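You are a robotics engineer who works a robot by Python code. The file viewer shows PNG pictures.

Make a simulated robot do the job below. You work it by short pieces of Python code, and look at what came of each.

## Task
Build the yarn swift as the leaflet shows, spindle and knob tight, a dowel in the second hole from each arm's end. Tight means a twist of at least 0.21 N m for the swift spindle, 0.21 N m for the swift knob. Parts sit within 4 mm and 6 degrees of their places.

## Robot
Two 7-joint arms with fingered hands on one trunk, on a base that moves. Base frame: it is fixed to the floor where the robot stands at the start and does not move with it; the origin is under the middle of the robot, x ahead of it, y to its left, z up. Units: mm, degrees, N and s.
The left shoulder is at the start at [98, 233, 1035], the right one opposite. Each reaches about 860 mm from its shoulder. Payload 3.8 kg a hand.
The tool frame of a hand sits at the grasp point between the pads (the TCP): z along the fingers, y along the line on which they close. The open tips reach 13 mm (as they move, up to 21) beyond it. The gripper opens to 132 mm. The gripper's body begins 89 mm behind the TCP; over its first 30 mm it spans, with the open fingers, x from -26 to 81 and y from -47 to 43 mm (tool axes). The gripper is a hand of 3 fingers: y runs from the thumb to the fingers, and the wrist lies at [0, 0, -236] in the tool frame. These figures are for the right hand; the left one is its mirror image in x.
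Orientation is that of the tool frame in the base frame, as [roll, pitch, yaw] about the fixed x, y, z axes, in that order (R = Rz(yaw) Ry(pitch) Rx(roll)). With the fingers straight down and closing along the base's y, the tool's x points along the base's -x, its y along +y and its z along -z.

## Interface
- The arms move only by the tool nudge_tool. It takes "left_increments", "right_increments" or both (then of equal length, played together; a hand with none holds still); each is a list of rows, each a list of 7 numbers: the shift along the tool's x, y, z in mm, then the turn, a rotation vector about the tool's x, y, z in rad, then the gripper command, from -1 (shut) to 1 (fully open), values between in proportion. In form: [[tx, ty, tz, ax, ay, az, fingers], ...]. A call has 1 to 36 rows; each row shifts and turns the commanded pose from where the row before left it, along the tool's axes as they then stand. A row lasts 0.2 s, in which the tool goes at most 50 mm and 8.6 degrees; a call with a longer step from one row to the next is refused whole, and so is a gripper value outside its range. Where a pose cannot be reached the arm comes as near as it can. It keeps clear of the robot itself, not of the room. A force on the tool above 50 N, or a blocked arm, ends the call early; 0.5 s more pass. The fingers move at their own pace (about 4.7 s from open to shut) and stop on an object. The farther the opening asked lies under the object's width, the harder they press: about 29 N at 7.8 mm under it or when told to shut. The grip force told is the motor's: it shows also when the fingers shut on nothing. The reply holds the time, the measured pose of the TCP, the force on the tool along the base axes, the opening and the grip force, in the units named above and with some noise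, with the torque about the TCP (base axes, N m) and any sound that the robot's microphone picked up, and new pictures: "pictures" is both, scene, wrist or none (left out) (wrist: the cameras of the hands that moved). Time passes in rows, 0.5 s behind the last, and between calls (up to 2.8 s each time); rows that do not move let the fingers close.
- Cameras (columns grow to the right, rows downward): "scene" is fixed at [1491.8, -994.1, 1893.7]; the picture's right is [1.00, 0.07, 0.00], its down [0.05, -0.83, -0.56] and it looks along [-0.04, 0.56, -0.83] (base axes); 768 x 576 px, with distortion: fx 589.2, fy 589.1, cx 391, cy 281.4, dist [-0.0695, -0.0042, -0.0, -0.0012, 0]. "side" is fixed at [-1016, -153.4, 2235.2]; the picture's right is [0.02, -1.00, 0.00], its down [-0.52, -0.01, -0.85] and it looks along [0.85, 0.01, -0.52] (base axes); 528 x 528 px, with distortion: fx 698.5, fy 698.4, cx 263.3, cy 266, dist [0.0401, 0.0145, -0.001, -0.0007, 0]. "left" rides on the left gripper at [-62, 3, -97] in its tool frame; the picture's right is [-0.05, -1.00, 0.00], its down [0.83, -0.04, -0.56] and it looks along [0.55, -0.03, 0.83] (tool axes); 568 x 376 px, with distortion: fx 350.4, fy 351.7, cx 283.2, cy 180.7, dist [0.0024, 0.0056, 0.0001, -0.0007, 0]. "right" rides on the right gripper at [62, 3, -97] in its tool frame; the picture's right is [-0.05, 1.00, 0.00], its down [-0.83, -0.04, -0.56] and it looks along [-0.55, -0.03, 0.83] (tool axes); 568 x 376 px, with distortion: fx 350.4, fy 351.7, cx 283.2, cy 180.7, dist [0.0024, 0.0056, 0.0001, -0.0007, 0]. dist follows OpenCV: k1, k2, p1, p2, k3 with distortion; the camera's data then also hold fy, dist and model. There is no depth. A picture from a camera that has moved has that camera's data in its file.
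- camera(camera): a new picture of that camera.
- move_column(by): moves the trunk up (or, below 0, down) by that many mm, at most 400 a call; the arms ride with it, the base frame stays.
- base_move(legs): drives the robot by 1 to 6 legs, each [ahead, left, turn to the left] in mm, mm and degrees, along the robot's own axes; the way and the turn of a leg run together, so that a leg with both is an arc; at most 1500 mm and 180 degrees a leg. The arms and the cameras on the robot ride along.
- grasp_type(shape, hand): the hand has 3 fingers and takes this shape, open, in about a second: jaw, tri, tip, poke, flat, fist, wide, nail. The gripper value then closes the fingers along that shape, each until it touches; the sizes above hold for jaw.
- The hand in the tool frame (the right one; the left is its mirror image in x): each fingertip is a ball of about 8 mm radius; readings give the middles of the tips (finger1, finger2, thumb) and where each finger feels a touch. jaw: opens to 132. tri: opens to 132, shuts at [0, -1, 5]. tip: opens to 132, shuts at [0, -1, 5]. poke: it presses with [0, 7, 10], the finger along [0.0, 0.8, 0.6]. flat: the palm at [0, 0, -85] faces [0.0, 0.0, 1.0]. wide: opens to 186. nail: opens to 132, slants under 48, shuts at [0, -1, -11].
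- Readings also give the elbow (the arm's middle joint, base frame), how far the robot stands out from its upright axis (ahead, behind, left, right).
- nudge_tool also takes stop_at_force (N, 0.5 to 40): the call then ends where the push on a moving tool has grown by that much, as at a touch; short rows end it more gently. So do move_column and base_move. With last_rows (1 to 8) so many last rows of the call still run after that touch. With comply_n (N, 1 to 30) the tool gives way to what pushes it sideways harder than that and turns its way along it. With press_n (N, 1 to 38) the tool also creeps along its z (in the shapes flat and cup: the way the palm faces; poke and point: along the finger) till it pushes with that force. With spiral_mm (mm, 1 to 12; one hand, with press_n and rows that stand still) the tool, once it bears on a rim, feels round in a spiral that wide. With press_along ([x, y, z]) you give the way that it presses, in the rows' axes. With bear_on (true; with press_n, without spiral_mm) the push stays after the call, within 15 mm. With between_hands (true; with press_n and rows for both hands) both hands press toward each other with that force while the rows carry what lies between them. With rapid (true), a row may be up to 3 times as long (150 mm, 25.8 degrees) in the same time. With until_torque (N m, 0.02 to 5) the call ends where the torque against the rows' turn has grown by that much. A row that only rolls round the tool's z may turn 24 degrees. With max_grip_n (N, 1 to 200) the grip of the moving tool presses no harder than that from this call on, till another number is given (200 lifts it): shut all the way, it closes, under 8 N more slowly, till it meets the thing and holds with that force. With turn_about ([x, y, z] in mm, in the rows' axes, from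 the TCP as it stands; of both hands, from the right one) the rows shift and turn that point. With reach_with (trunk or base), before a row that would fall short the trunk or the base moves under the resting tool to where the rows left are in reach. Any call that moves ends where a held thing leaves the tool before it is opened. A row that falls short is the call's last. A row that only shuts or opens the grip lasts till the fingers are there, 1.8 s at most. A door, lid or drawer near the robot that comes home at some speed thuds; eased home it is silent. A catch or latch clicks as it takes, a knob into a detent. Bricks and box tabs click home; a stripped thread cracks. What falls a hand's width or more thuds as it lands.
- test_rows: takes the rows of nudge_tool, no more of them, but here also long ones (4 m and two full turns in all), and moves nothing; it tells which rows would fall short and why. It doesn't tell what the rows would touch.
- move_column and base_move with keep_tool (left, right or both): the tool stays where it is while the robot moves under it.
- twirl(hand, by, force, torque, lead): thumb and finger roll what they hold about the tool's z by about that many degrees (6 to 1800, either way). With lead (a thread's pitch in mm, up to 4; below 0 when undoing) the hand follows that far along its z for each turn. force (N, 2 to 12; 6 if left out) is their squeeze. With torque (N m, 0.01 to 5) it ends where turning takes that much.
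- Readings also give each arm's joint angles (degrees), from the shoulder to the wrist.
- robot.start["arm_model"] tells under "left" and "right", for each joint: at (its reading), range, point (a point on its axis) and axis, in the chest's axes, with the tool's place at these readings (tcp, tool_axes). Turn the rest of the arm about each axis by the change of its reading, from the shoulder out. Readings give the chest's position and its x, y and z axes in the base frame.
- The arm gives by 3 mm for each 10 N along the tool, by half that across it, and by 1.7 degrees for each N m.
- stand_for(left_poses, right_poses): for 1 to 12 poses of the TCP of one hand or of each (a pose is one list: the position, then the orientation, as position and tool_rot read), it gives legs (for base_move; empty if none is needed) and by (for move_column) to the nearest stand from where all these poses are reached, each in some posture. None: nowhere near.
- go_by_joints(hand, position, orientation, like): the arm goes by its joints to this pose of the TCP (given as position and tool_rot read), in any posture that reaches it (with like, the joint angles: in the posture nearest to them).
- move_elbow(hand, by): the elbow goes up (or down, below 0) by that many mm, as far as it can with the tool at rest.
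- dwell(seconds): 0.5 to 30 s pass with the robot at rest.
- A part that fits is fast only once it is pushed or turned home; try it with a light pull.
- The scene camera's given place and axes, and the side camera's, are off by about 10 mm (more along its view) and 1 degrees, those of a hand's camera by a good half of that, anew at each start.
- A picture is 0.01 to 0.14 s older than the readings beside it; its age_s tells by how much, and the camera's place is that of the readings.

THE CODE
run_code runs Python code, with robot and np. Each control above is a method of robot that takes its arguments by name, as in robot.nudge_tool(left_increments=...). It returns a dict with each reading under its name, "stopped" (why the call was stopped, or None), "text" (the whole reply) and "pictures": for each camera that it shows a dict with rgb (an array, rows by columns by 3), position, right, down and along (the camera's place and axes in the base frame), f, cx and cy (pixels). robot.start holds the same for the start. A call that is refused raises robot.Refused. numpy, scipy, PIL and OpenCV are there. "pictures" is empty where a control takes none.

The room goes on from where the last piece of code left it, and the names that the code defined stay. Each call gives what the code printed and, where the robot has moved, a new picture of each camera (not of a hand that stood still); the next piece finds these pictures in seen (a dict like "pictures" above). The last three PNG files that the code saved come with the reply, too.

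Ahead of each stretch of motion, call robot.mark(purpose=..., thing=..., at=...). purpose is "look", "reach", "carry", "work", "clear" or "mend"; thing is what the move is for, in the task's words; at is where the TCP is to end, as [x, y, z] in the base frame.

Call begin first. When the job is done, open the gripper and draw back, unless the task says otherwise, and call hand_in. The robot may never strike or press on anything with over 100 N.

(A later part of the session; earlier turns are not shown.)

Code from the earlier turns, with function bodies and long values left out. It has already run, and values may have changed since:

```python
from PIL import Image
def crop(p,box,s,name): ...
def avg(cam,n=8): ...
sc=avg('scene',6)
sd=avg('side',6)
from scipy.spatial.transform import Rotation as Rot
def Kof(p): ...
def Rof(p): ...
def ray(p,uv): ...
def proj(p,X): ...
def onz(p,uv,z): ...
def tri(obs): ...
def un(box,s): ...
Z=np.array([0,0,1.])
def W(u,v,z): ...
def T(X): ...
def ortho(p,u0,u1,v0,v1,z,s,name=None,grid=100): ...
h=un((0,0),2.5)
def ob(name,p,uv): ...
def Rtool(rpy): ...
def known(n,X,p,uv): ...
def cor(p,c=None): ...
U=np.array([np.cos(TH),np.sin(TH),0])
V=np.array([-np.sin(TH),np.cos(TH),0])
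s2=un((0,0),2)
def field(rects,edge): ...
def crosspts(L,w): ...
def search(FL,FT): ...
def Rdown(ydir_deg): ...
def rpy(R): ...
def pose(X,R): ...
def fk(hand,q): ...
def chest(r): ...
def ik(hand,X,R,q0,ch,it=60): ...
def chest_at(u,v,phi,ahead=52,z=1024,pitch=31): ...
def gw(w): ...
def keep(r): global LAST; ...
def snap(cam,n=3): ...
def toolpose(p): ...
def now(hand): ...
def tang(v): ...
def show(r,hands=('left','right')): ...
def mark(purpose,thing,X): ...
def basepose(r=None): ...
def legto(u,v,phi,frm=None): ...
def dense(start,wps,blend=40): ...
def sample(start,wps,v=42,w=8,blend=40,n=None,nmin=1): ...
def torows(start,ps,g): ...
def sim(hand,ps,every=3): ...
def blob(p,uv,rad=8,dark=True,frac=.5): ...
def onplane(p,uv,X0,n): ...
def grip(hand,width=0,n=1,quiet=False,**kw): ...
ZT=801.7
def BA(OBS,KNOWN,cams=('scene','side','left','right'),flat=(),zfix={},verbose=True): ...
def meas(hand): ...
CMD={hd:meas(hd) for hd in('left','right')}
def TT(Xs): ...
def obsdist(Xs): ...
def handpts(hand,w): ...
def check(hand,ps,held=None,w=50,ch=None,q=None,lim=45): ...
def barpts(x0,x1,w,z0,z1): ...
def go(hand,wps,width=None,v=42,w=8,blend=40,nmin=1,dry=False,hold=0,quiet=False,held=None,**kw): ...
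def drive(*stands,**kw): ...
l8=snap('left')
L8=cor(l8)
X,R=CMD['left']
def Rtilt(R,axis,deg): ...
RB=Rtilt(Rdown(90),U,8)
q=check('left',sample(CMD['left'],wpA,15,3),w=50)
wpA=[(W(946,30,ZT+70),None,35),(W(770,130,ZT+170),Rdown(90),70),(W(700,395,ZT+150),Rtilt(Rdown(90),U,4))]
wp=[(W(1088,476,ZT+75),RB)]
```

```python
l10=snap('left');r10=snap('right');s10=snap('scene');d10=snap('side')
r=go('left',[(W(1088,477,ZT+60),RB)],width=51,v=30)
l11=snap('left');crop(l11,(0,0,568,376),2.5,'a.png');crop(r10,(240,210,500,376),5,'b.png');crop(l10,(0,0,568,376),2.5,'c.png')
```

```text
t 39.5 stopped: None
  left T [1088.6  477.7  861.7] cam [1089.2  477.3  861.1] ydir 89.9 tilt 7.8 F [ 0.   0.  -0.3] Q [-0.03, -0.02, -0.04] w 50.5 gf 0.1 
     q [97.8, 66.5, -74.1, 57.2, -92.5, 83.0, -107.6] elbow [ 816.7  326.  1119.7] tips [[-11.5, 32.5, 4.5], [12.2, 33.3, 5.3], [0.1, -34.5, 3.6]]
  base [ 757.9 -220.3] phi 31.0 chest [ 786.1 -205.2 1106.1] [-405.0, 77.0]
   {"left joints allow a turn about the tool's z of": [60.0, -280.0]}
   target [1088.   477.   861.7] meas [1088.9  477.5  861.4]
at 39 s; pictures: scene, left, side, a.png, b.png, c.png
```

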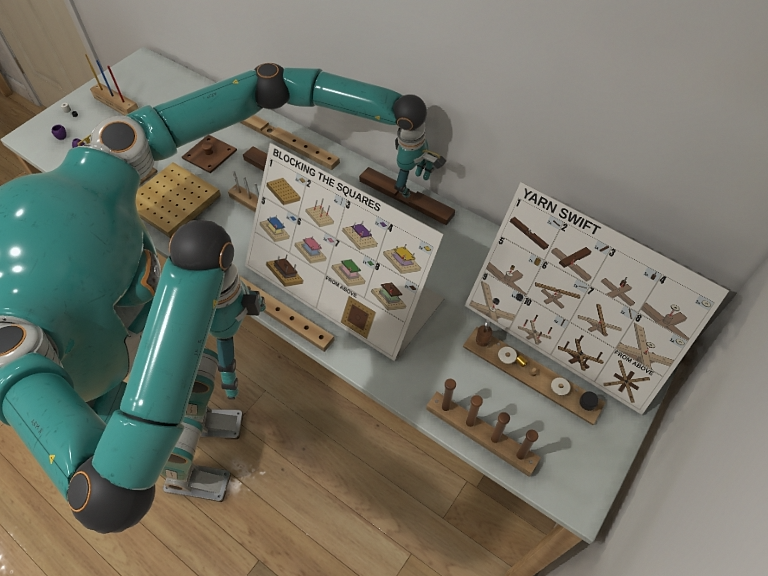

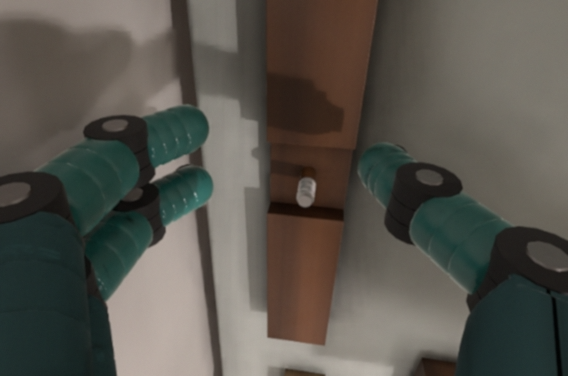

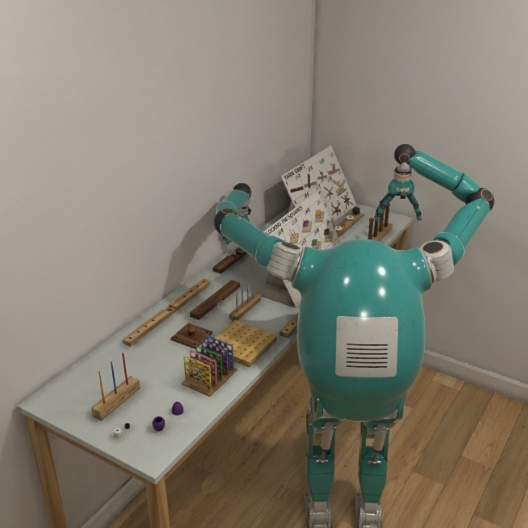

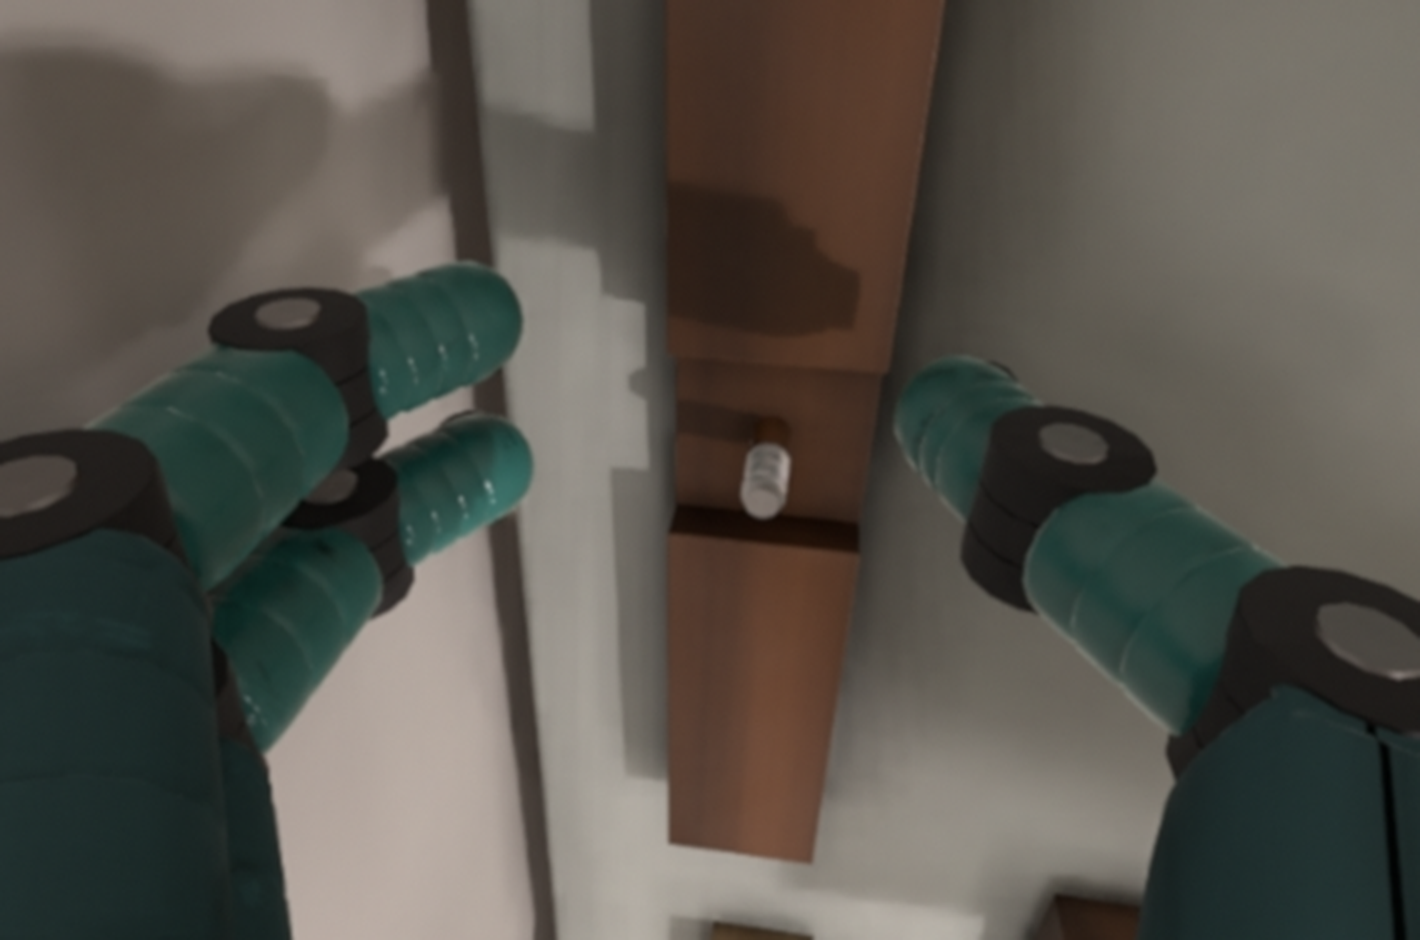

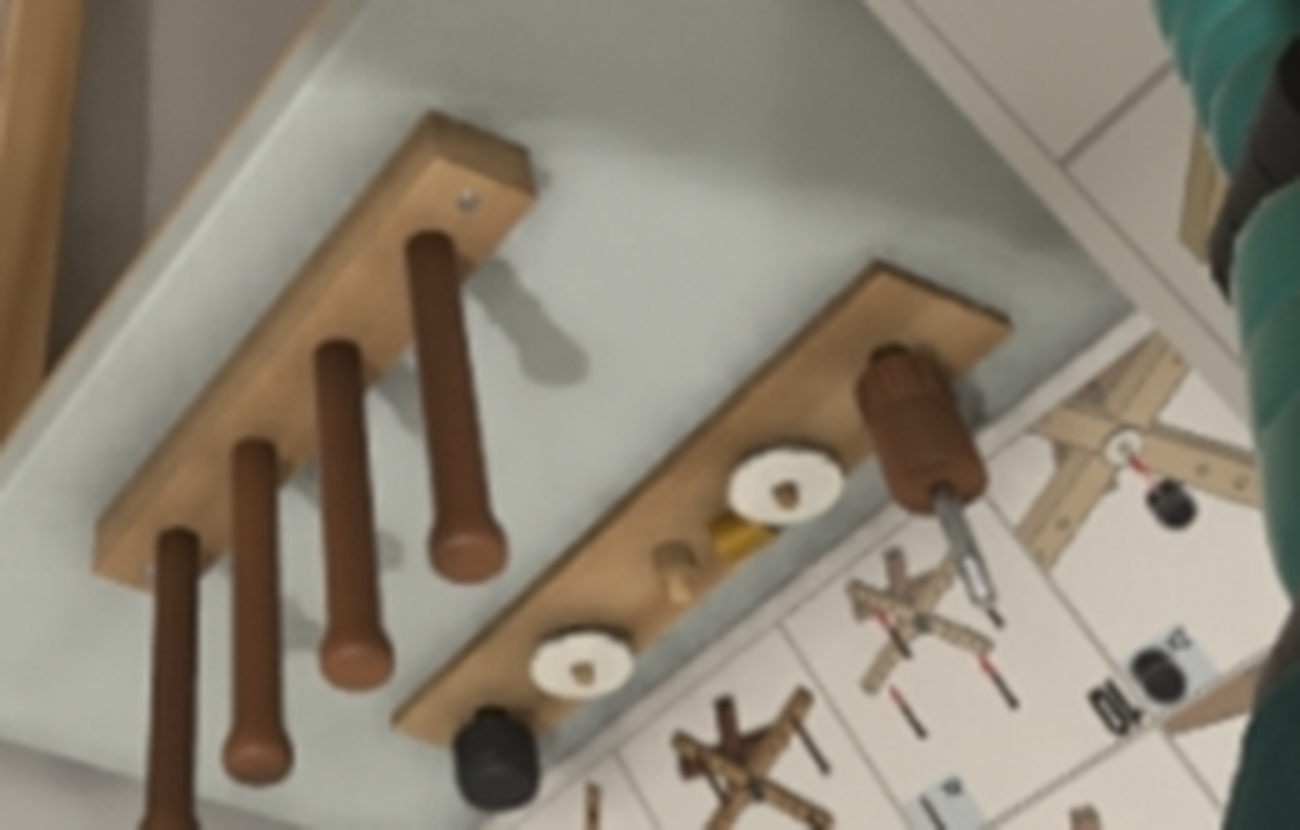

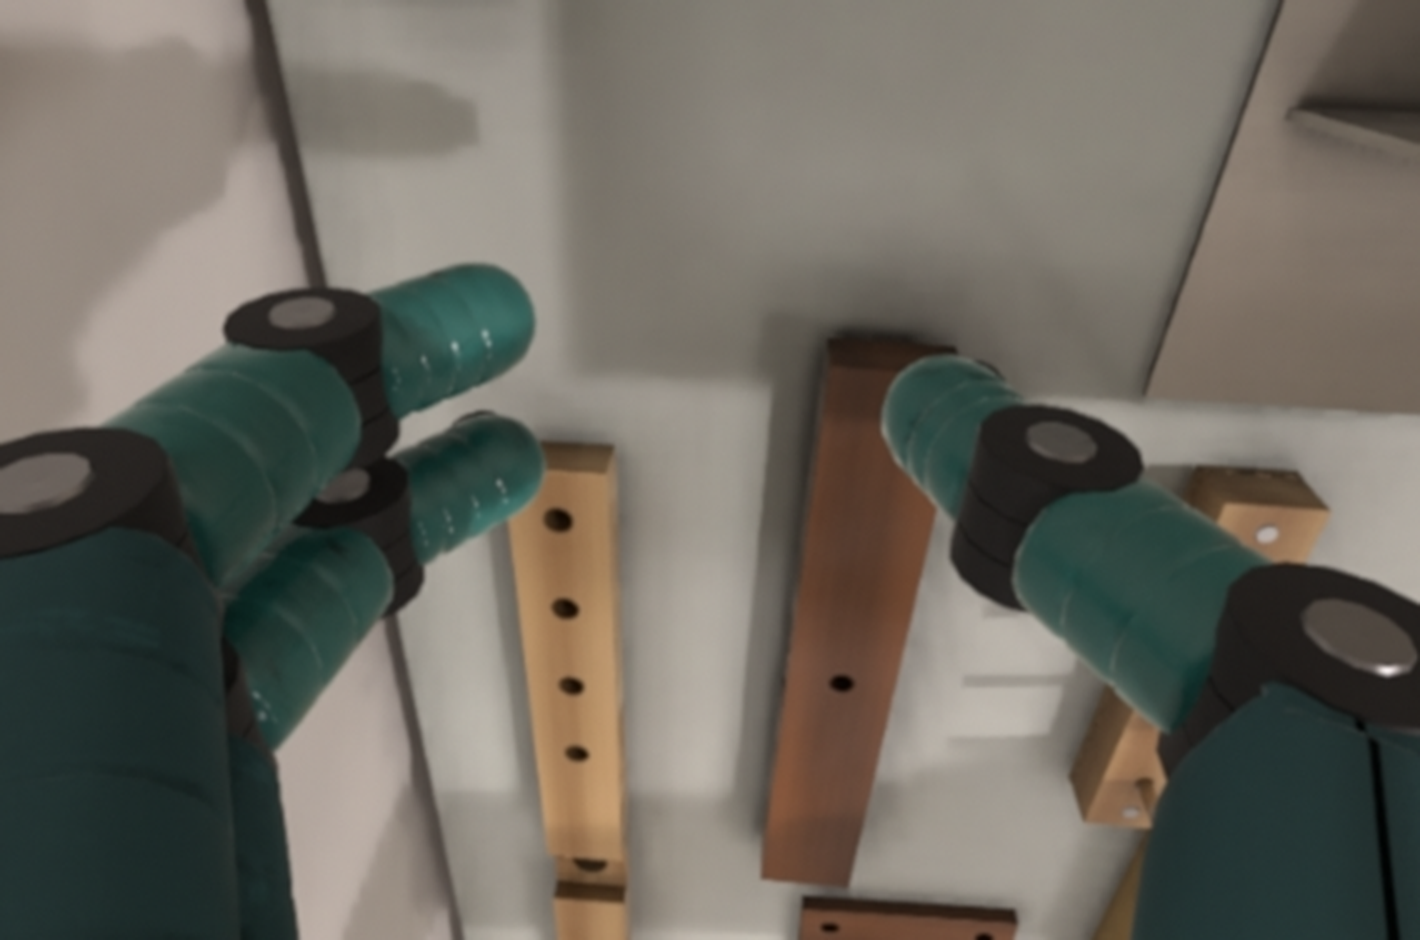

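```python
s11=snap('scene');L11=cor(l11);L10=cor(l10);S=cor(sc);D=cor(sd)
for z in(ZT+20,ZT+22):
    print(z,[T(onz(L11,h(*q),z))[:2] for q in[(667,3),(944,3),(668,357),(889,373),(669,531),(858,551),(669,843),(812,862)]])
    print('upper',[T(onz(L10,h(*q),z))[:2] for q in[(827,364),(762,879),(849,886),(842,683),(935,515)]])
print('notch floor',[T(onz(L11,h(*q),ZT+10))[:2] for q in[(677,506),(858,524),(771,432)]])
print('edge',[T(onz(L11,h(*q),ZT)) for q in[(467,3),(555,935)]])
df=np.abs(s11['rgb'].astype(int)-s10['rgb']).max(2);Image.fromarray(np.clip(df*5,0,255).astype(np.uint8)).save('a.png')
crop(l11,(270,140,350,230),10,'b.png');crop(s11,(340,130,480,240),8,'c.png')
```

```text
821.7 [array([1135.6,  491.4]), array([1138. ,  451.8]), array([1077.8,  490.2]), array([1079.1,  450.2]), array([1037.3,  489.1]), array([1037.9,  449.9]), array([927.2, 486.9]), array([928.2, 447.2])]
upper [array([900.9, 373.1]), array([639.1, 373.1]), array([639.2, 333.7]), array([769.3, 352.7]), array([849.3, 332.5])]
823.7 [array([1135.9,  491.1]), array([1138.2,  452. ]), array([1078.8,  489.8]), array([1080.1,  450.4]), array([1038.9,  488.8]), array([1039.5,  450.2]), array([930.3, 486.6]), array([931.4, 447.5])]
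upper [array([901.9, 373.3]), array([642.4, 373.4]), array([642.5, 334.2]), array([771.5, 353.1]), array([850.8, 333.1])]
notch floor [array([1036.4,  489. ]), array([1037.2,  449.7]), array([1057.9,  470.2])]
edge [array([1131.1,  529.6,  801.7]), array([828.7, 530.1, 801.7])]
at 39 s; pictures: a.png, b.png, c.png
```

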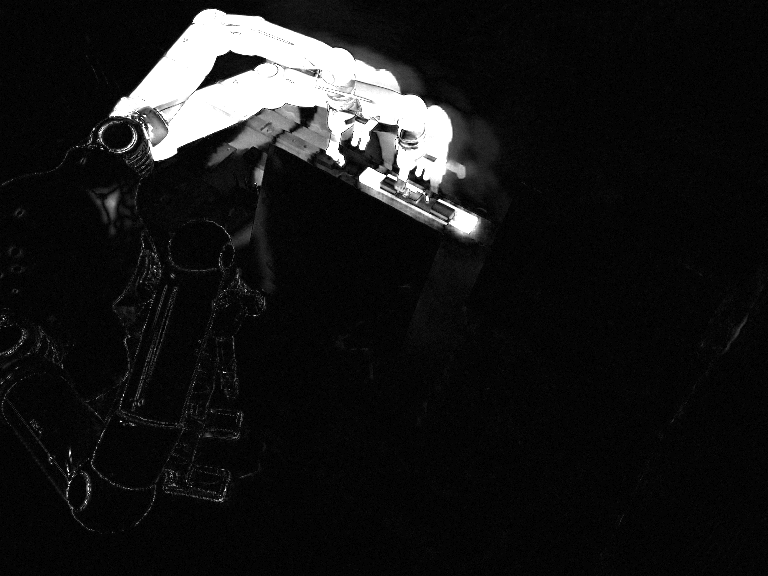

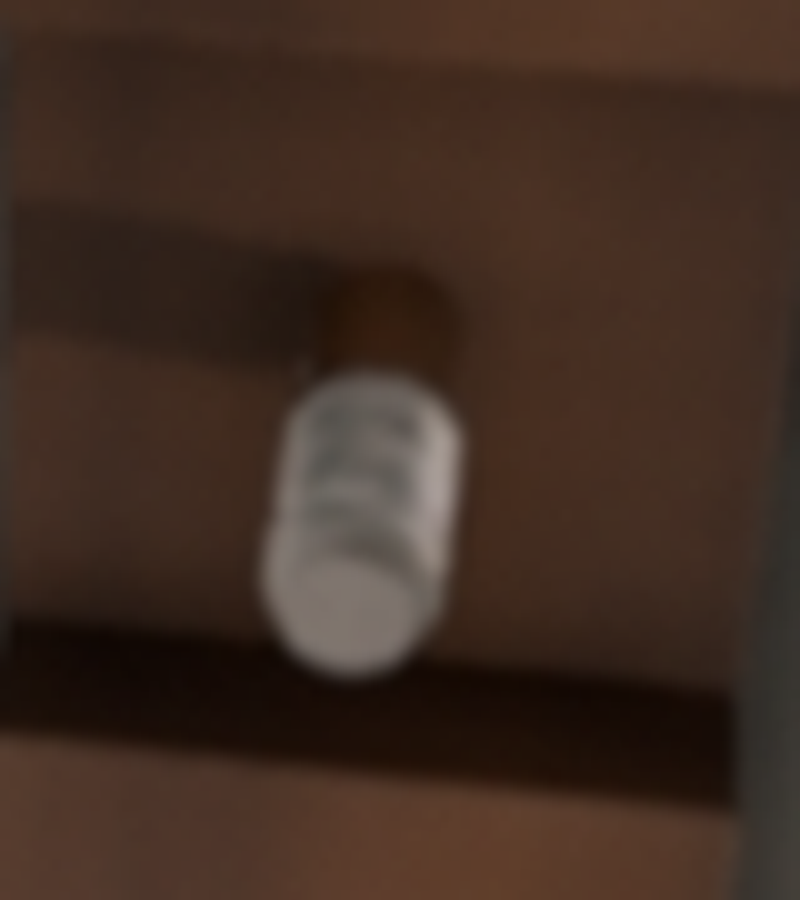

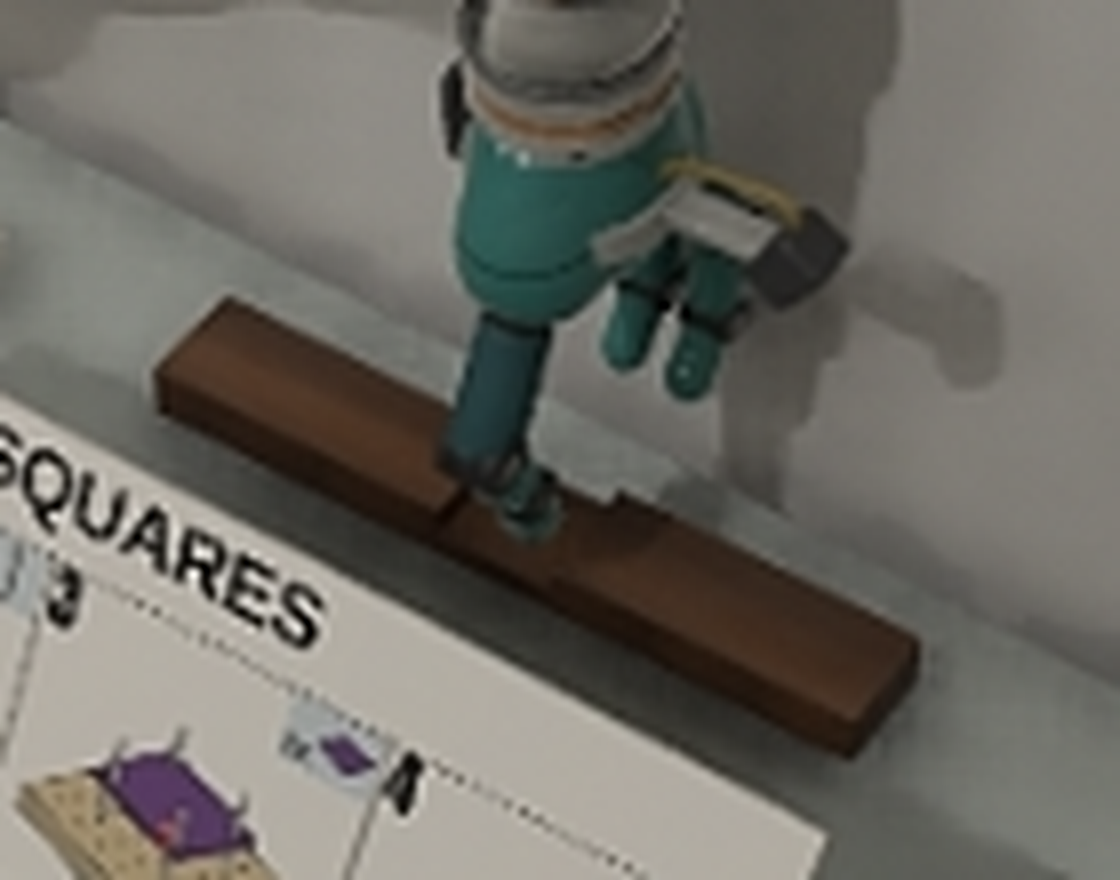

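```python
mark('reach','lower base bar',W(1098,470.8,ZT+16))
r=go('left',[(W(1097,471,ZT+40),Rdown(91.2),12),(W(1098,470.8,ZT+16.5),None)],v=14,w=4)
l12=snap('left')
if np.linalg.norm(r['left_wrist_force'])<4:
    r=grip('left',0);l13=snap('left')
    if 34<r['left_width']<41:
        mark('carry','lower base bar',W(385,350,ZT+16))
        r=go('left',[(W(1095,466,ZT+75),None,35),(W(900,410,ZT+85),Rdown(90))],v=34)
        l14=snap('left');crop(l14,(0,0,568,376),2.5,'b.png')
crop(l12,(0,0,568,376),2.5,'a.png')
```

```text
t 41.1 stopped: None
  left T [1099.4  471.6  818.1] cam [1099.8  471.2  817.3] ydir 91.3 tilt 0.1 F [-0.1  0.1 -0.2] Q [-0.0, -0.04, -0.04] w 50.5 gf 0.0 
     q [95.0, 58.6, -72.3, 41.6, -87.2, 83.0, -115.7] elbow [ 848.4  308.6 1090.3] tips [[-11.5, 32.5, 4.5], [12.2, 33.3, 5.3], [0.1, -34.5, 3.6]]
  base [ 757.9 -220.3] phi 31.0 chest [ 786.1 -205.2 1106.1] [-405.0, 77.0]
   {"left joints allow a turn about the tool's z of": [50.0, -290.0]}
   target [1098.   470.8  818.2] meas [1099.6  471.4  817.7]
t 42.3 stopped: None
  left T [1099.2  472.   818. ] cam [1099.6  471.5  817.2] ydir 91.4 tilt 0.2 F [-0.4  0.1  0.2] Q [0.01, -0.01, 0.02] w 34.6 gf 29.6 
     q [95.0, 58.7, -72.3, 41.7, -87.2, 82.9, -115.6] elbow [ 848.4  308.6 1090.3] tips [[-12.3, 26.7, 5.5], [12.0, 25.9, 5.4], [0.3, -25.0, 3.6]]
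  base [ 757.9 -220.3] phi 31.0 chest [ 786.2 -205.2 1106. ] [-405.0, 77.0]
   {'left_mean force': [-0.17, -0.12, 0.0], 'left_touch': [[-12.2, 21.3, 4.8], [13.0, 21.1, 4.6], [0.2, -19.0, 4.0]], 'right_mean force': [-0.13, -0.2, -0.02], "left joints allow a turn about the tool's z of": [50.0, -290.0]}
t 44.8 stopped: None
  left T [901.3 410.7 886. ] cam [900.6 409.8 886.5] ydir 89.7 tilt 0.3 F [ 0.2 -0.2 -0.8] Q [-0.02, -0.06, 0.01] w 34.6 gf 29.2 
     q [85.2, 103.6, -70.2, 101.8, -77.8, 77.6, -101.5] elbow [ 619.2  326.5 1182.4] tips [[-12.3, 26.7, 5.5], [12.0, 25.9, 5.4], [0.3, -25.0, 3.6]]
  base [ 757.9 -220.3] phi 31.0 chest [ 786.2 -205.1 1106.2] [-405.0, 77.0]
   {'left_touch': [[-10.5, 20.7, 4.9], [12.0, 20.7, 5.0], [0.2, -19.0, 4.1]], "left joints allow a turn about the tool's z of": [70.0, -270.0]}
   target [900.  410.  886.7] meas [901.  410.3 886.3]
at 45 s; pictures: scene, left, side, b.png, a.png
```

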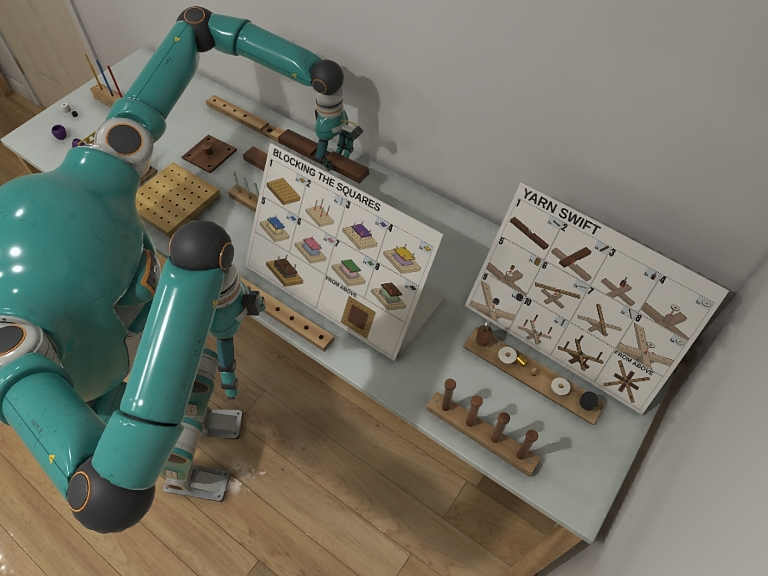

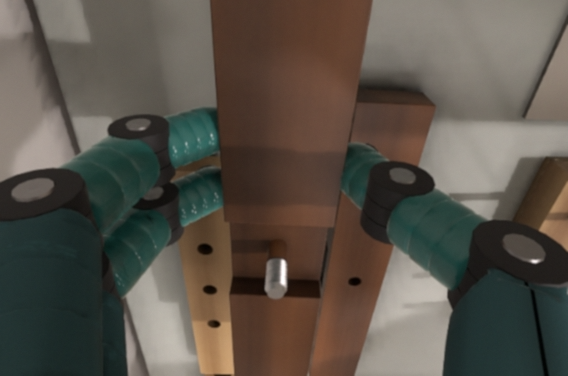

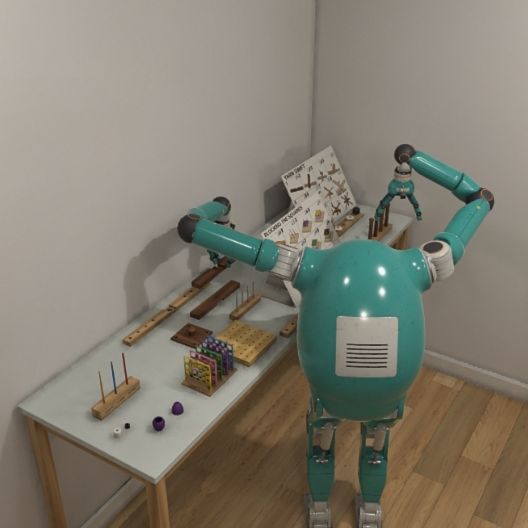

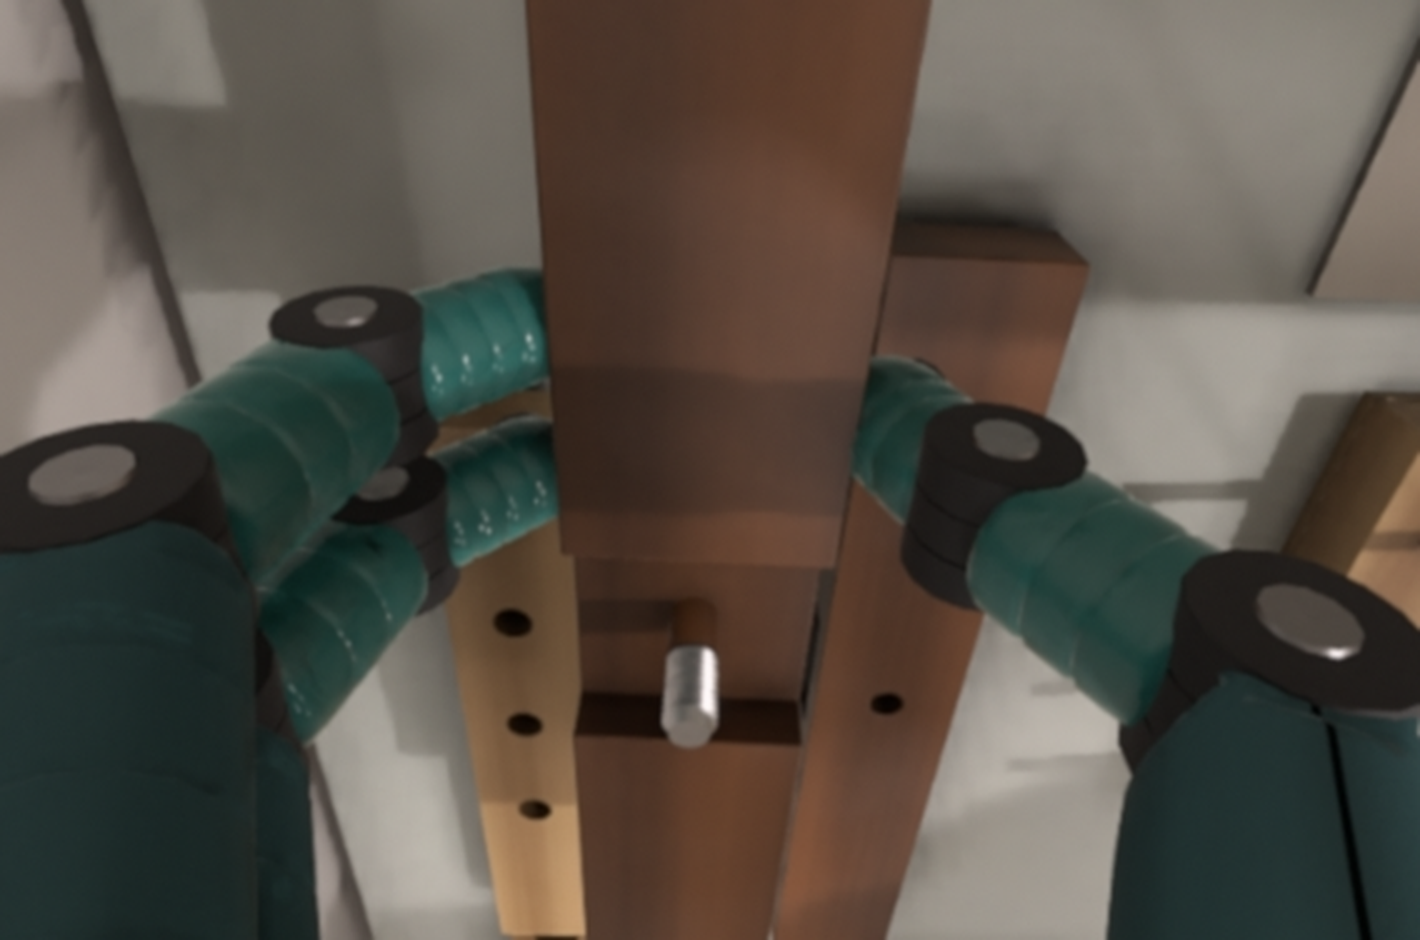

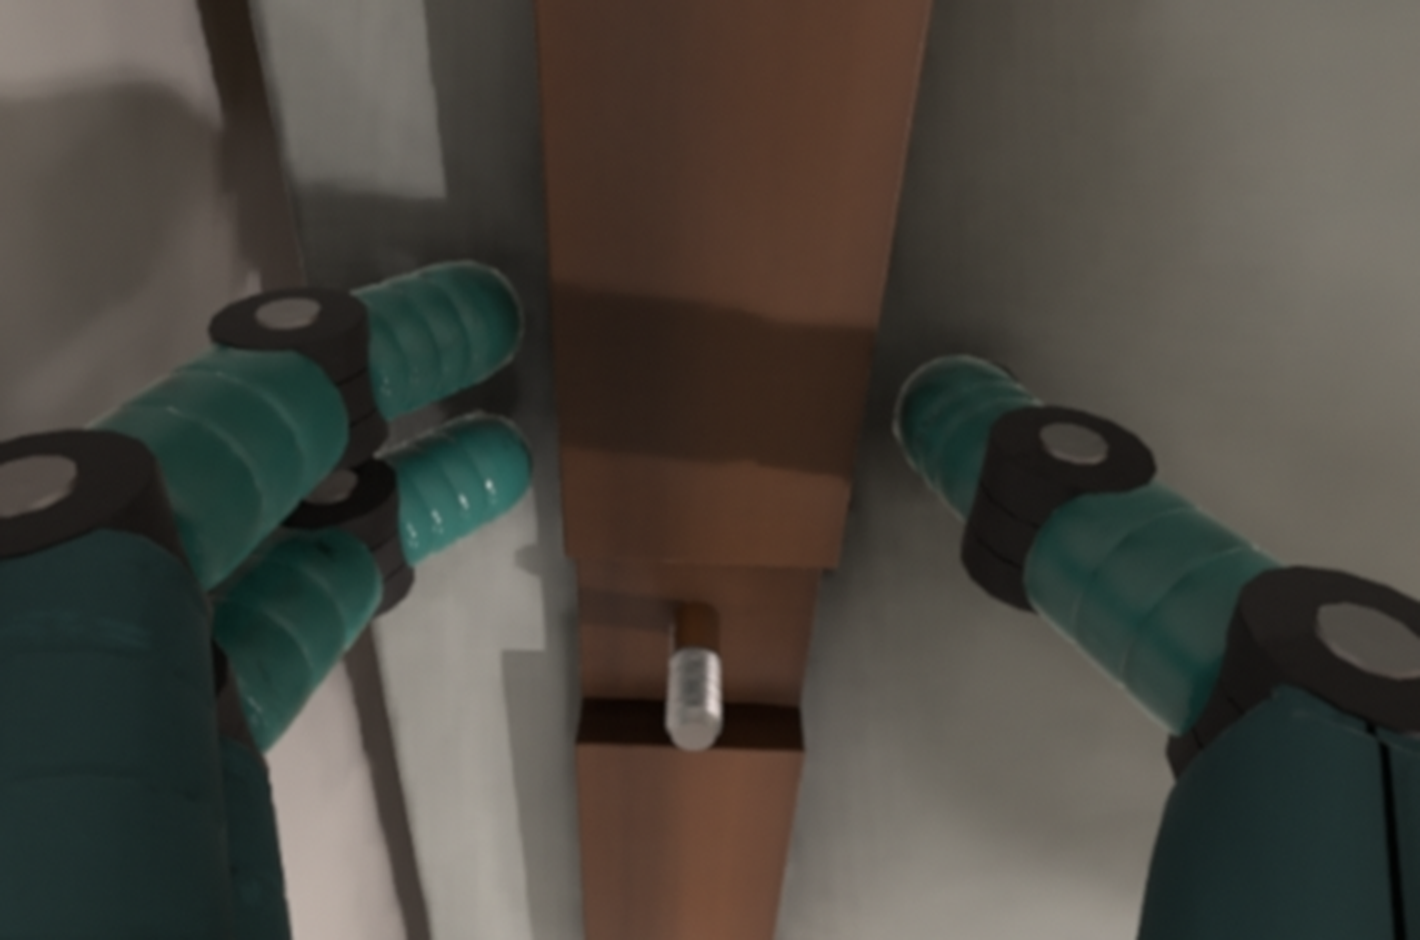

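```python
r=drive((410,-270,31))
held=barpts(-89,172,40,-4,18)
wp=[(W(400,351,ZT+75),Rdown(90),45),(W(388.5,349.5,ZT+26),Rdown(90))]
go('left',wp,dry=True,held=held)
r=go('left',wp,v=30)
l15=snap('left');crop(l15,(0,0,568,376),2.5,'a.png')
```

```text
t 47.4 stopped: None
  left T [549.2 362.1 885.9] cam [548.9 361.5 886.2] ydir 89.9 tilt 0.2 F [-0.3 -0.5 -1.6] Q [-0.03, -0.07, -0.02] w 34.6 gf 29.7 
     q [85.2, 103.5, -70.2, 101.7, -77.8, 77.7, -101.5] elbow [ 268.9  276.1 1179. ] tips [[-12.3, 26.7, 5.5], [12.0, 25.9, 5.4], [0.3, -25.0, 3.6]]
  right T [ 844.3 -201.3 1104.6] cam [ 844.1 -201.7 1104.9] ydir 120.9 tilt 0.1 F [-0.6  0.2 -0.1] Q [0.04, -0.01, -0.03] w 131.8 gf 0.0 
     q [115.4, 66.2, -47.6, 110.2, 115.3, -114.9, -11.2] elbow [ 907.3 -459.  1203.1] tips [[11.6, 74.3, 5.5], [-12.5, 74.3, 4.3], [0.0, -74.6, 3.6]]
  base [ 407.8 -271.3] phi 30.8 chest [ 436.4 -254.  1106.2] [-405.0, 77.0]
   {'left_touch': [[-10.9, 21.1, 5.9], [11.7, 20.7, 4.5], [-0.4, -18.7, 3.7]]}
ikerr 0.3 q [  75.  125.  -86.  116.  -75.   54. -116.] elbow [ 181.7  216.2 1234.1] [((17, 14), ('held', 'needlerack')), ((19, 13), ('held', 'lid')), ((34, 14), ('held', 'needles')), ((36, 7), ('held', 'lidknob'))]
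7 every row is in reach
t 49.5 stopped: None
  left T [389.  350.4 827.6] cam [388.7 350.2 828.3] ydir 89.9 tilt 0.3 F [-0.3 -0.4 -1.8] Q [-0.02, -0.02, 0.02] w 34.7 gf 28.6 
     q [75.4, 124.9, -86.9, 115.0, -74.5, 53.7, -116.7] elbow [ 183.8  218.5 1233.8] tips [[-12.3, 26.7, 5.5], [12.0, 25.9, 5.4], [0.3, -25.0, 3.6]]
  base [ 407.4 -271.5] phi 30.8 chest [ 436.1 -255.1 1107.8] [-405.0, 77.0]
   {'left_touch': [[-11.0, 20.7, 4.8], [12.8, 21.0, 5.1], [-0.4, -18.5, 3.7]], "left joints allow a turn about the tool's z of": [50.0, -290.0]}
   target [388.5 349.5 827.7] meas [388.8 350.3 828. ]
at 49 s; pictures: scene, right, left, side, a.png
```

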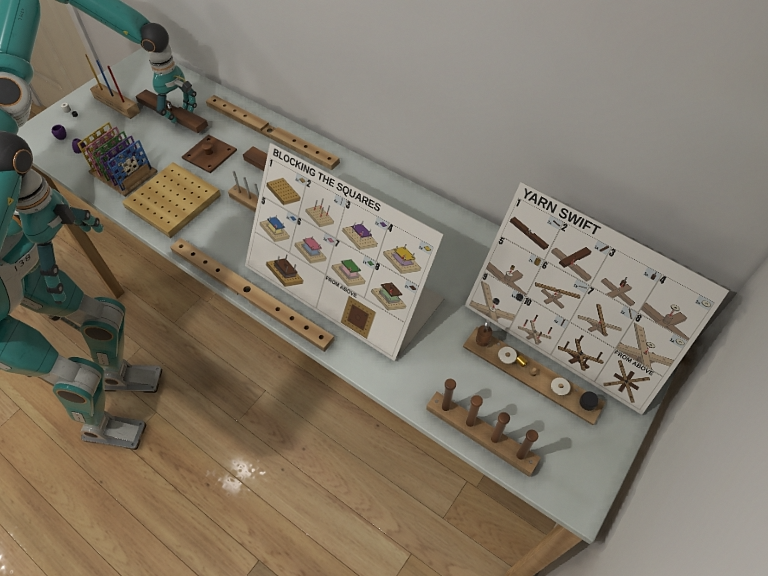

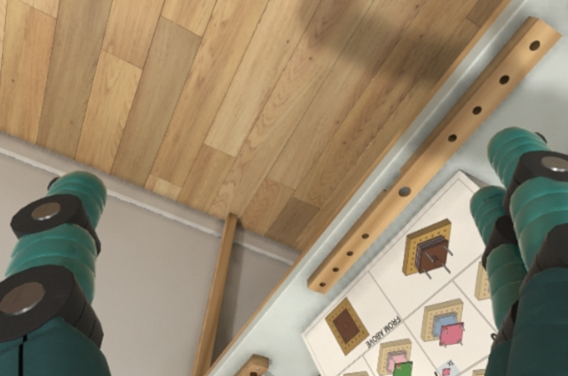

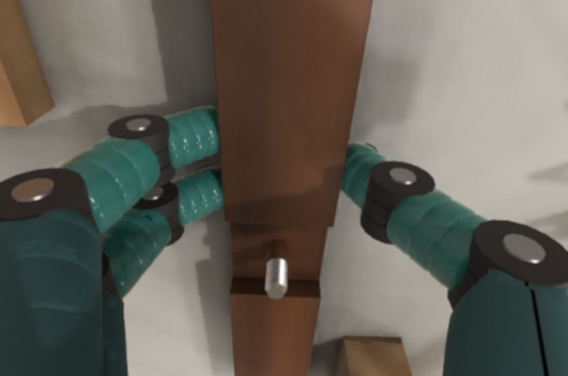

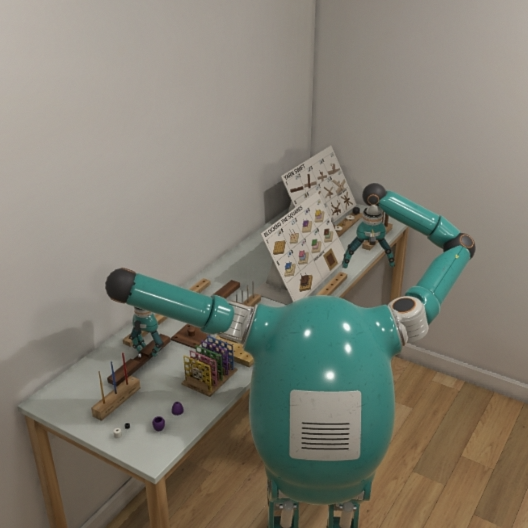

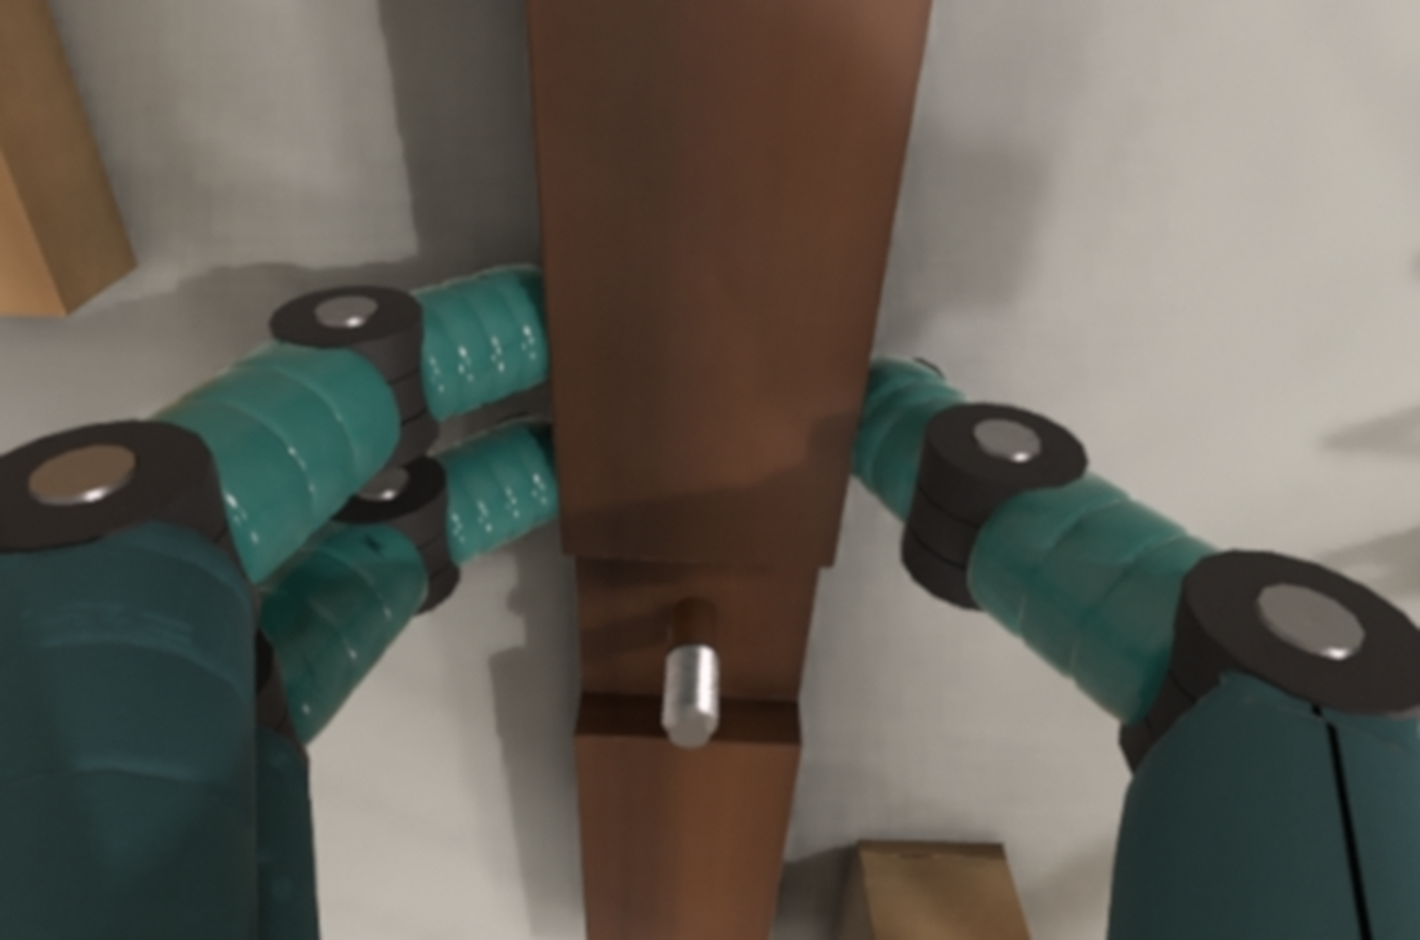

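```python
r15=snap('right')
X,R=CMD['left']
r=go('left',[(X-10.8*Z,None)],v=5,stop_at_force=5)
mark('clear','lower base bar',W(395,350,ZT+55))
r=grip('left',52,quiet=True)
l16=snap('left')
mark('reach','upper base bar',W(726,353,ZT+16))
r=go('left',[(W(390,350,ZT+75),None,35),(W(715,356,ZT+85),Rdown(90),40),(W(725,353,ZT+45),None)],v=38)
l17=snap('left');s17=snap('scene');d17=snap('side');crop(l16,(0,0,568,376),2.5,'a.png');crop(l17,(0,0,568,376),2.5,'b.png')
```

```text
t 50.6 stopped: None
  left T [389.1 349.3 816.5] cam [388.7 349.9 816.3] ydir 89.9 tilt 0.2 F [ 0.2 -0.1  0.7] Q [0.02, -0.02, 0.02] w 34.7 gf 29.1 
     q [74.6, 123.8, -87.6, 114.9, -75.5, 52.1, -115.9] elbow [ 187.5  222.1 1230.7] tips [[-12.3, 26.7, 5.5], [12.0, 25.9, 5.4], [0.3, -25.0, 3.6]]
  base [ 407.4 -271.5] phi 30.8 chest [ 436.  -255.2 1107.9] [-405.0, 77.0]
   {'left_touch': [[-11.8, 21.1, 4.5], [11.7, 21.9, 5.1], [0.1, -18.4, 4.4]], "left joints allow a turn about the tool's z of": [50.0, -290.0]}
   target [388.5 349.5 816.9] meas [388.9 349.6 816.4]
t 54.8 stopped: None
  left T [724.  354.6 846.5] cam [725.  355.4 846. ] ydir 89.9 tilt 0.2 F [-1.4  0.2  0.5] Q [0.02, -0.03, 0.01] w 51.3 gf 0.2 
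     q [92.0, 70.6, -68.5, 72.5, -88.0, 85.0, -98.0] elbow [ 436.3  286.2 1106.5] tips [[-11.2, 33.8, 5.5], [12.0, 34.6, 5.5], [1.0, -34.4, 3.2]]
  base [ 407.4 -271.5] phi 30.8 chest [ 436.  -255.2 1107.7] [-405.0, 77.0]
   {"left joints allow a turn about the tool's z of": [70.0, -270.0]}
   target [725.  353.  846.7] meas [724.5 355.  846.3]
at 55 s; pictures: scene, left, side, a.png, b.png
```

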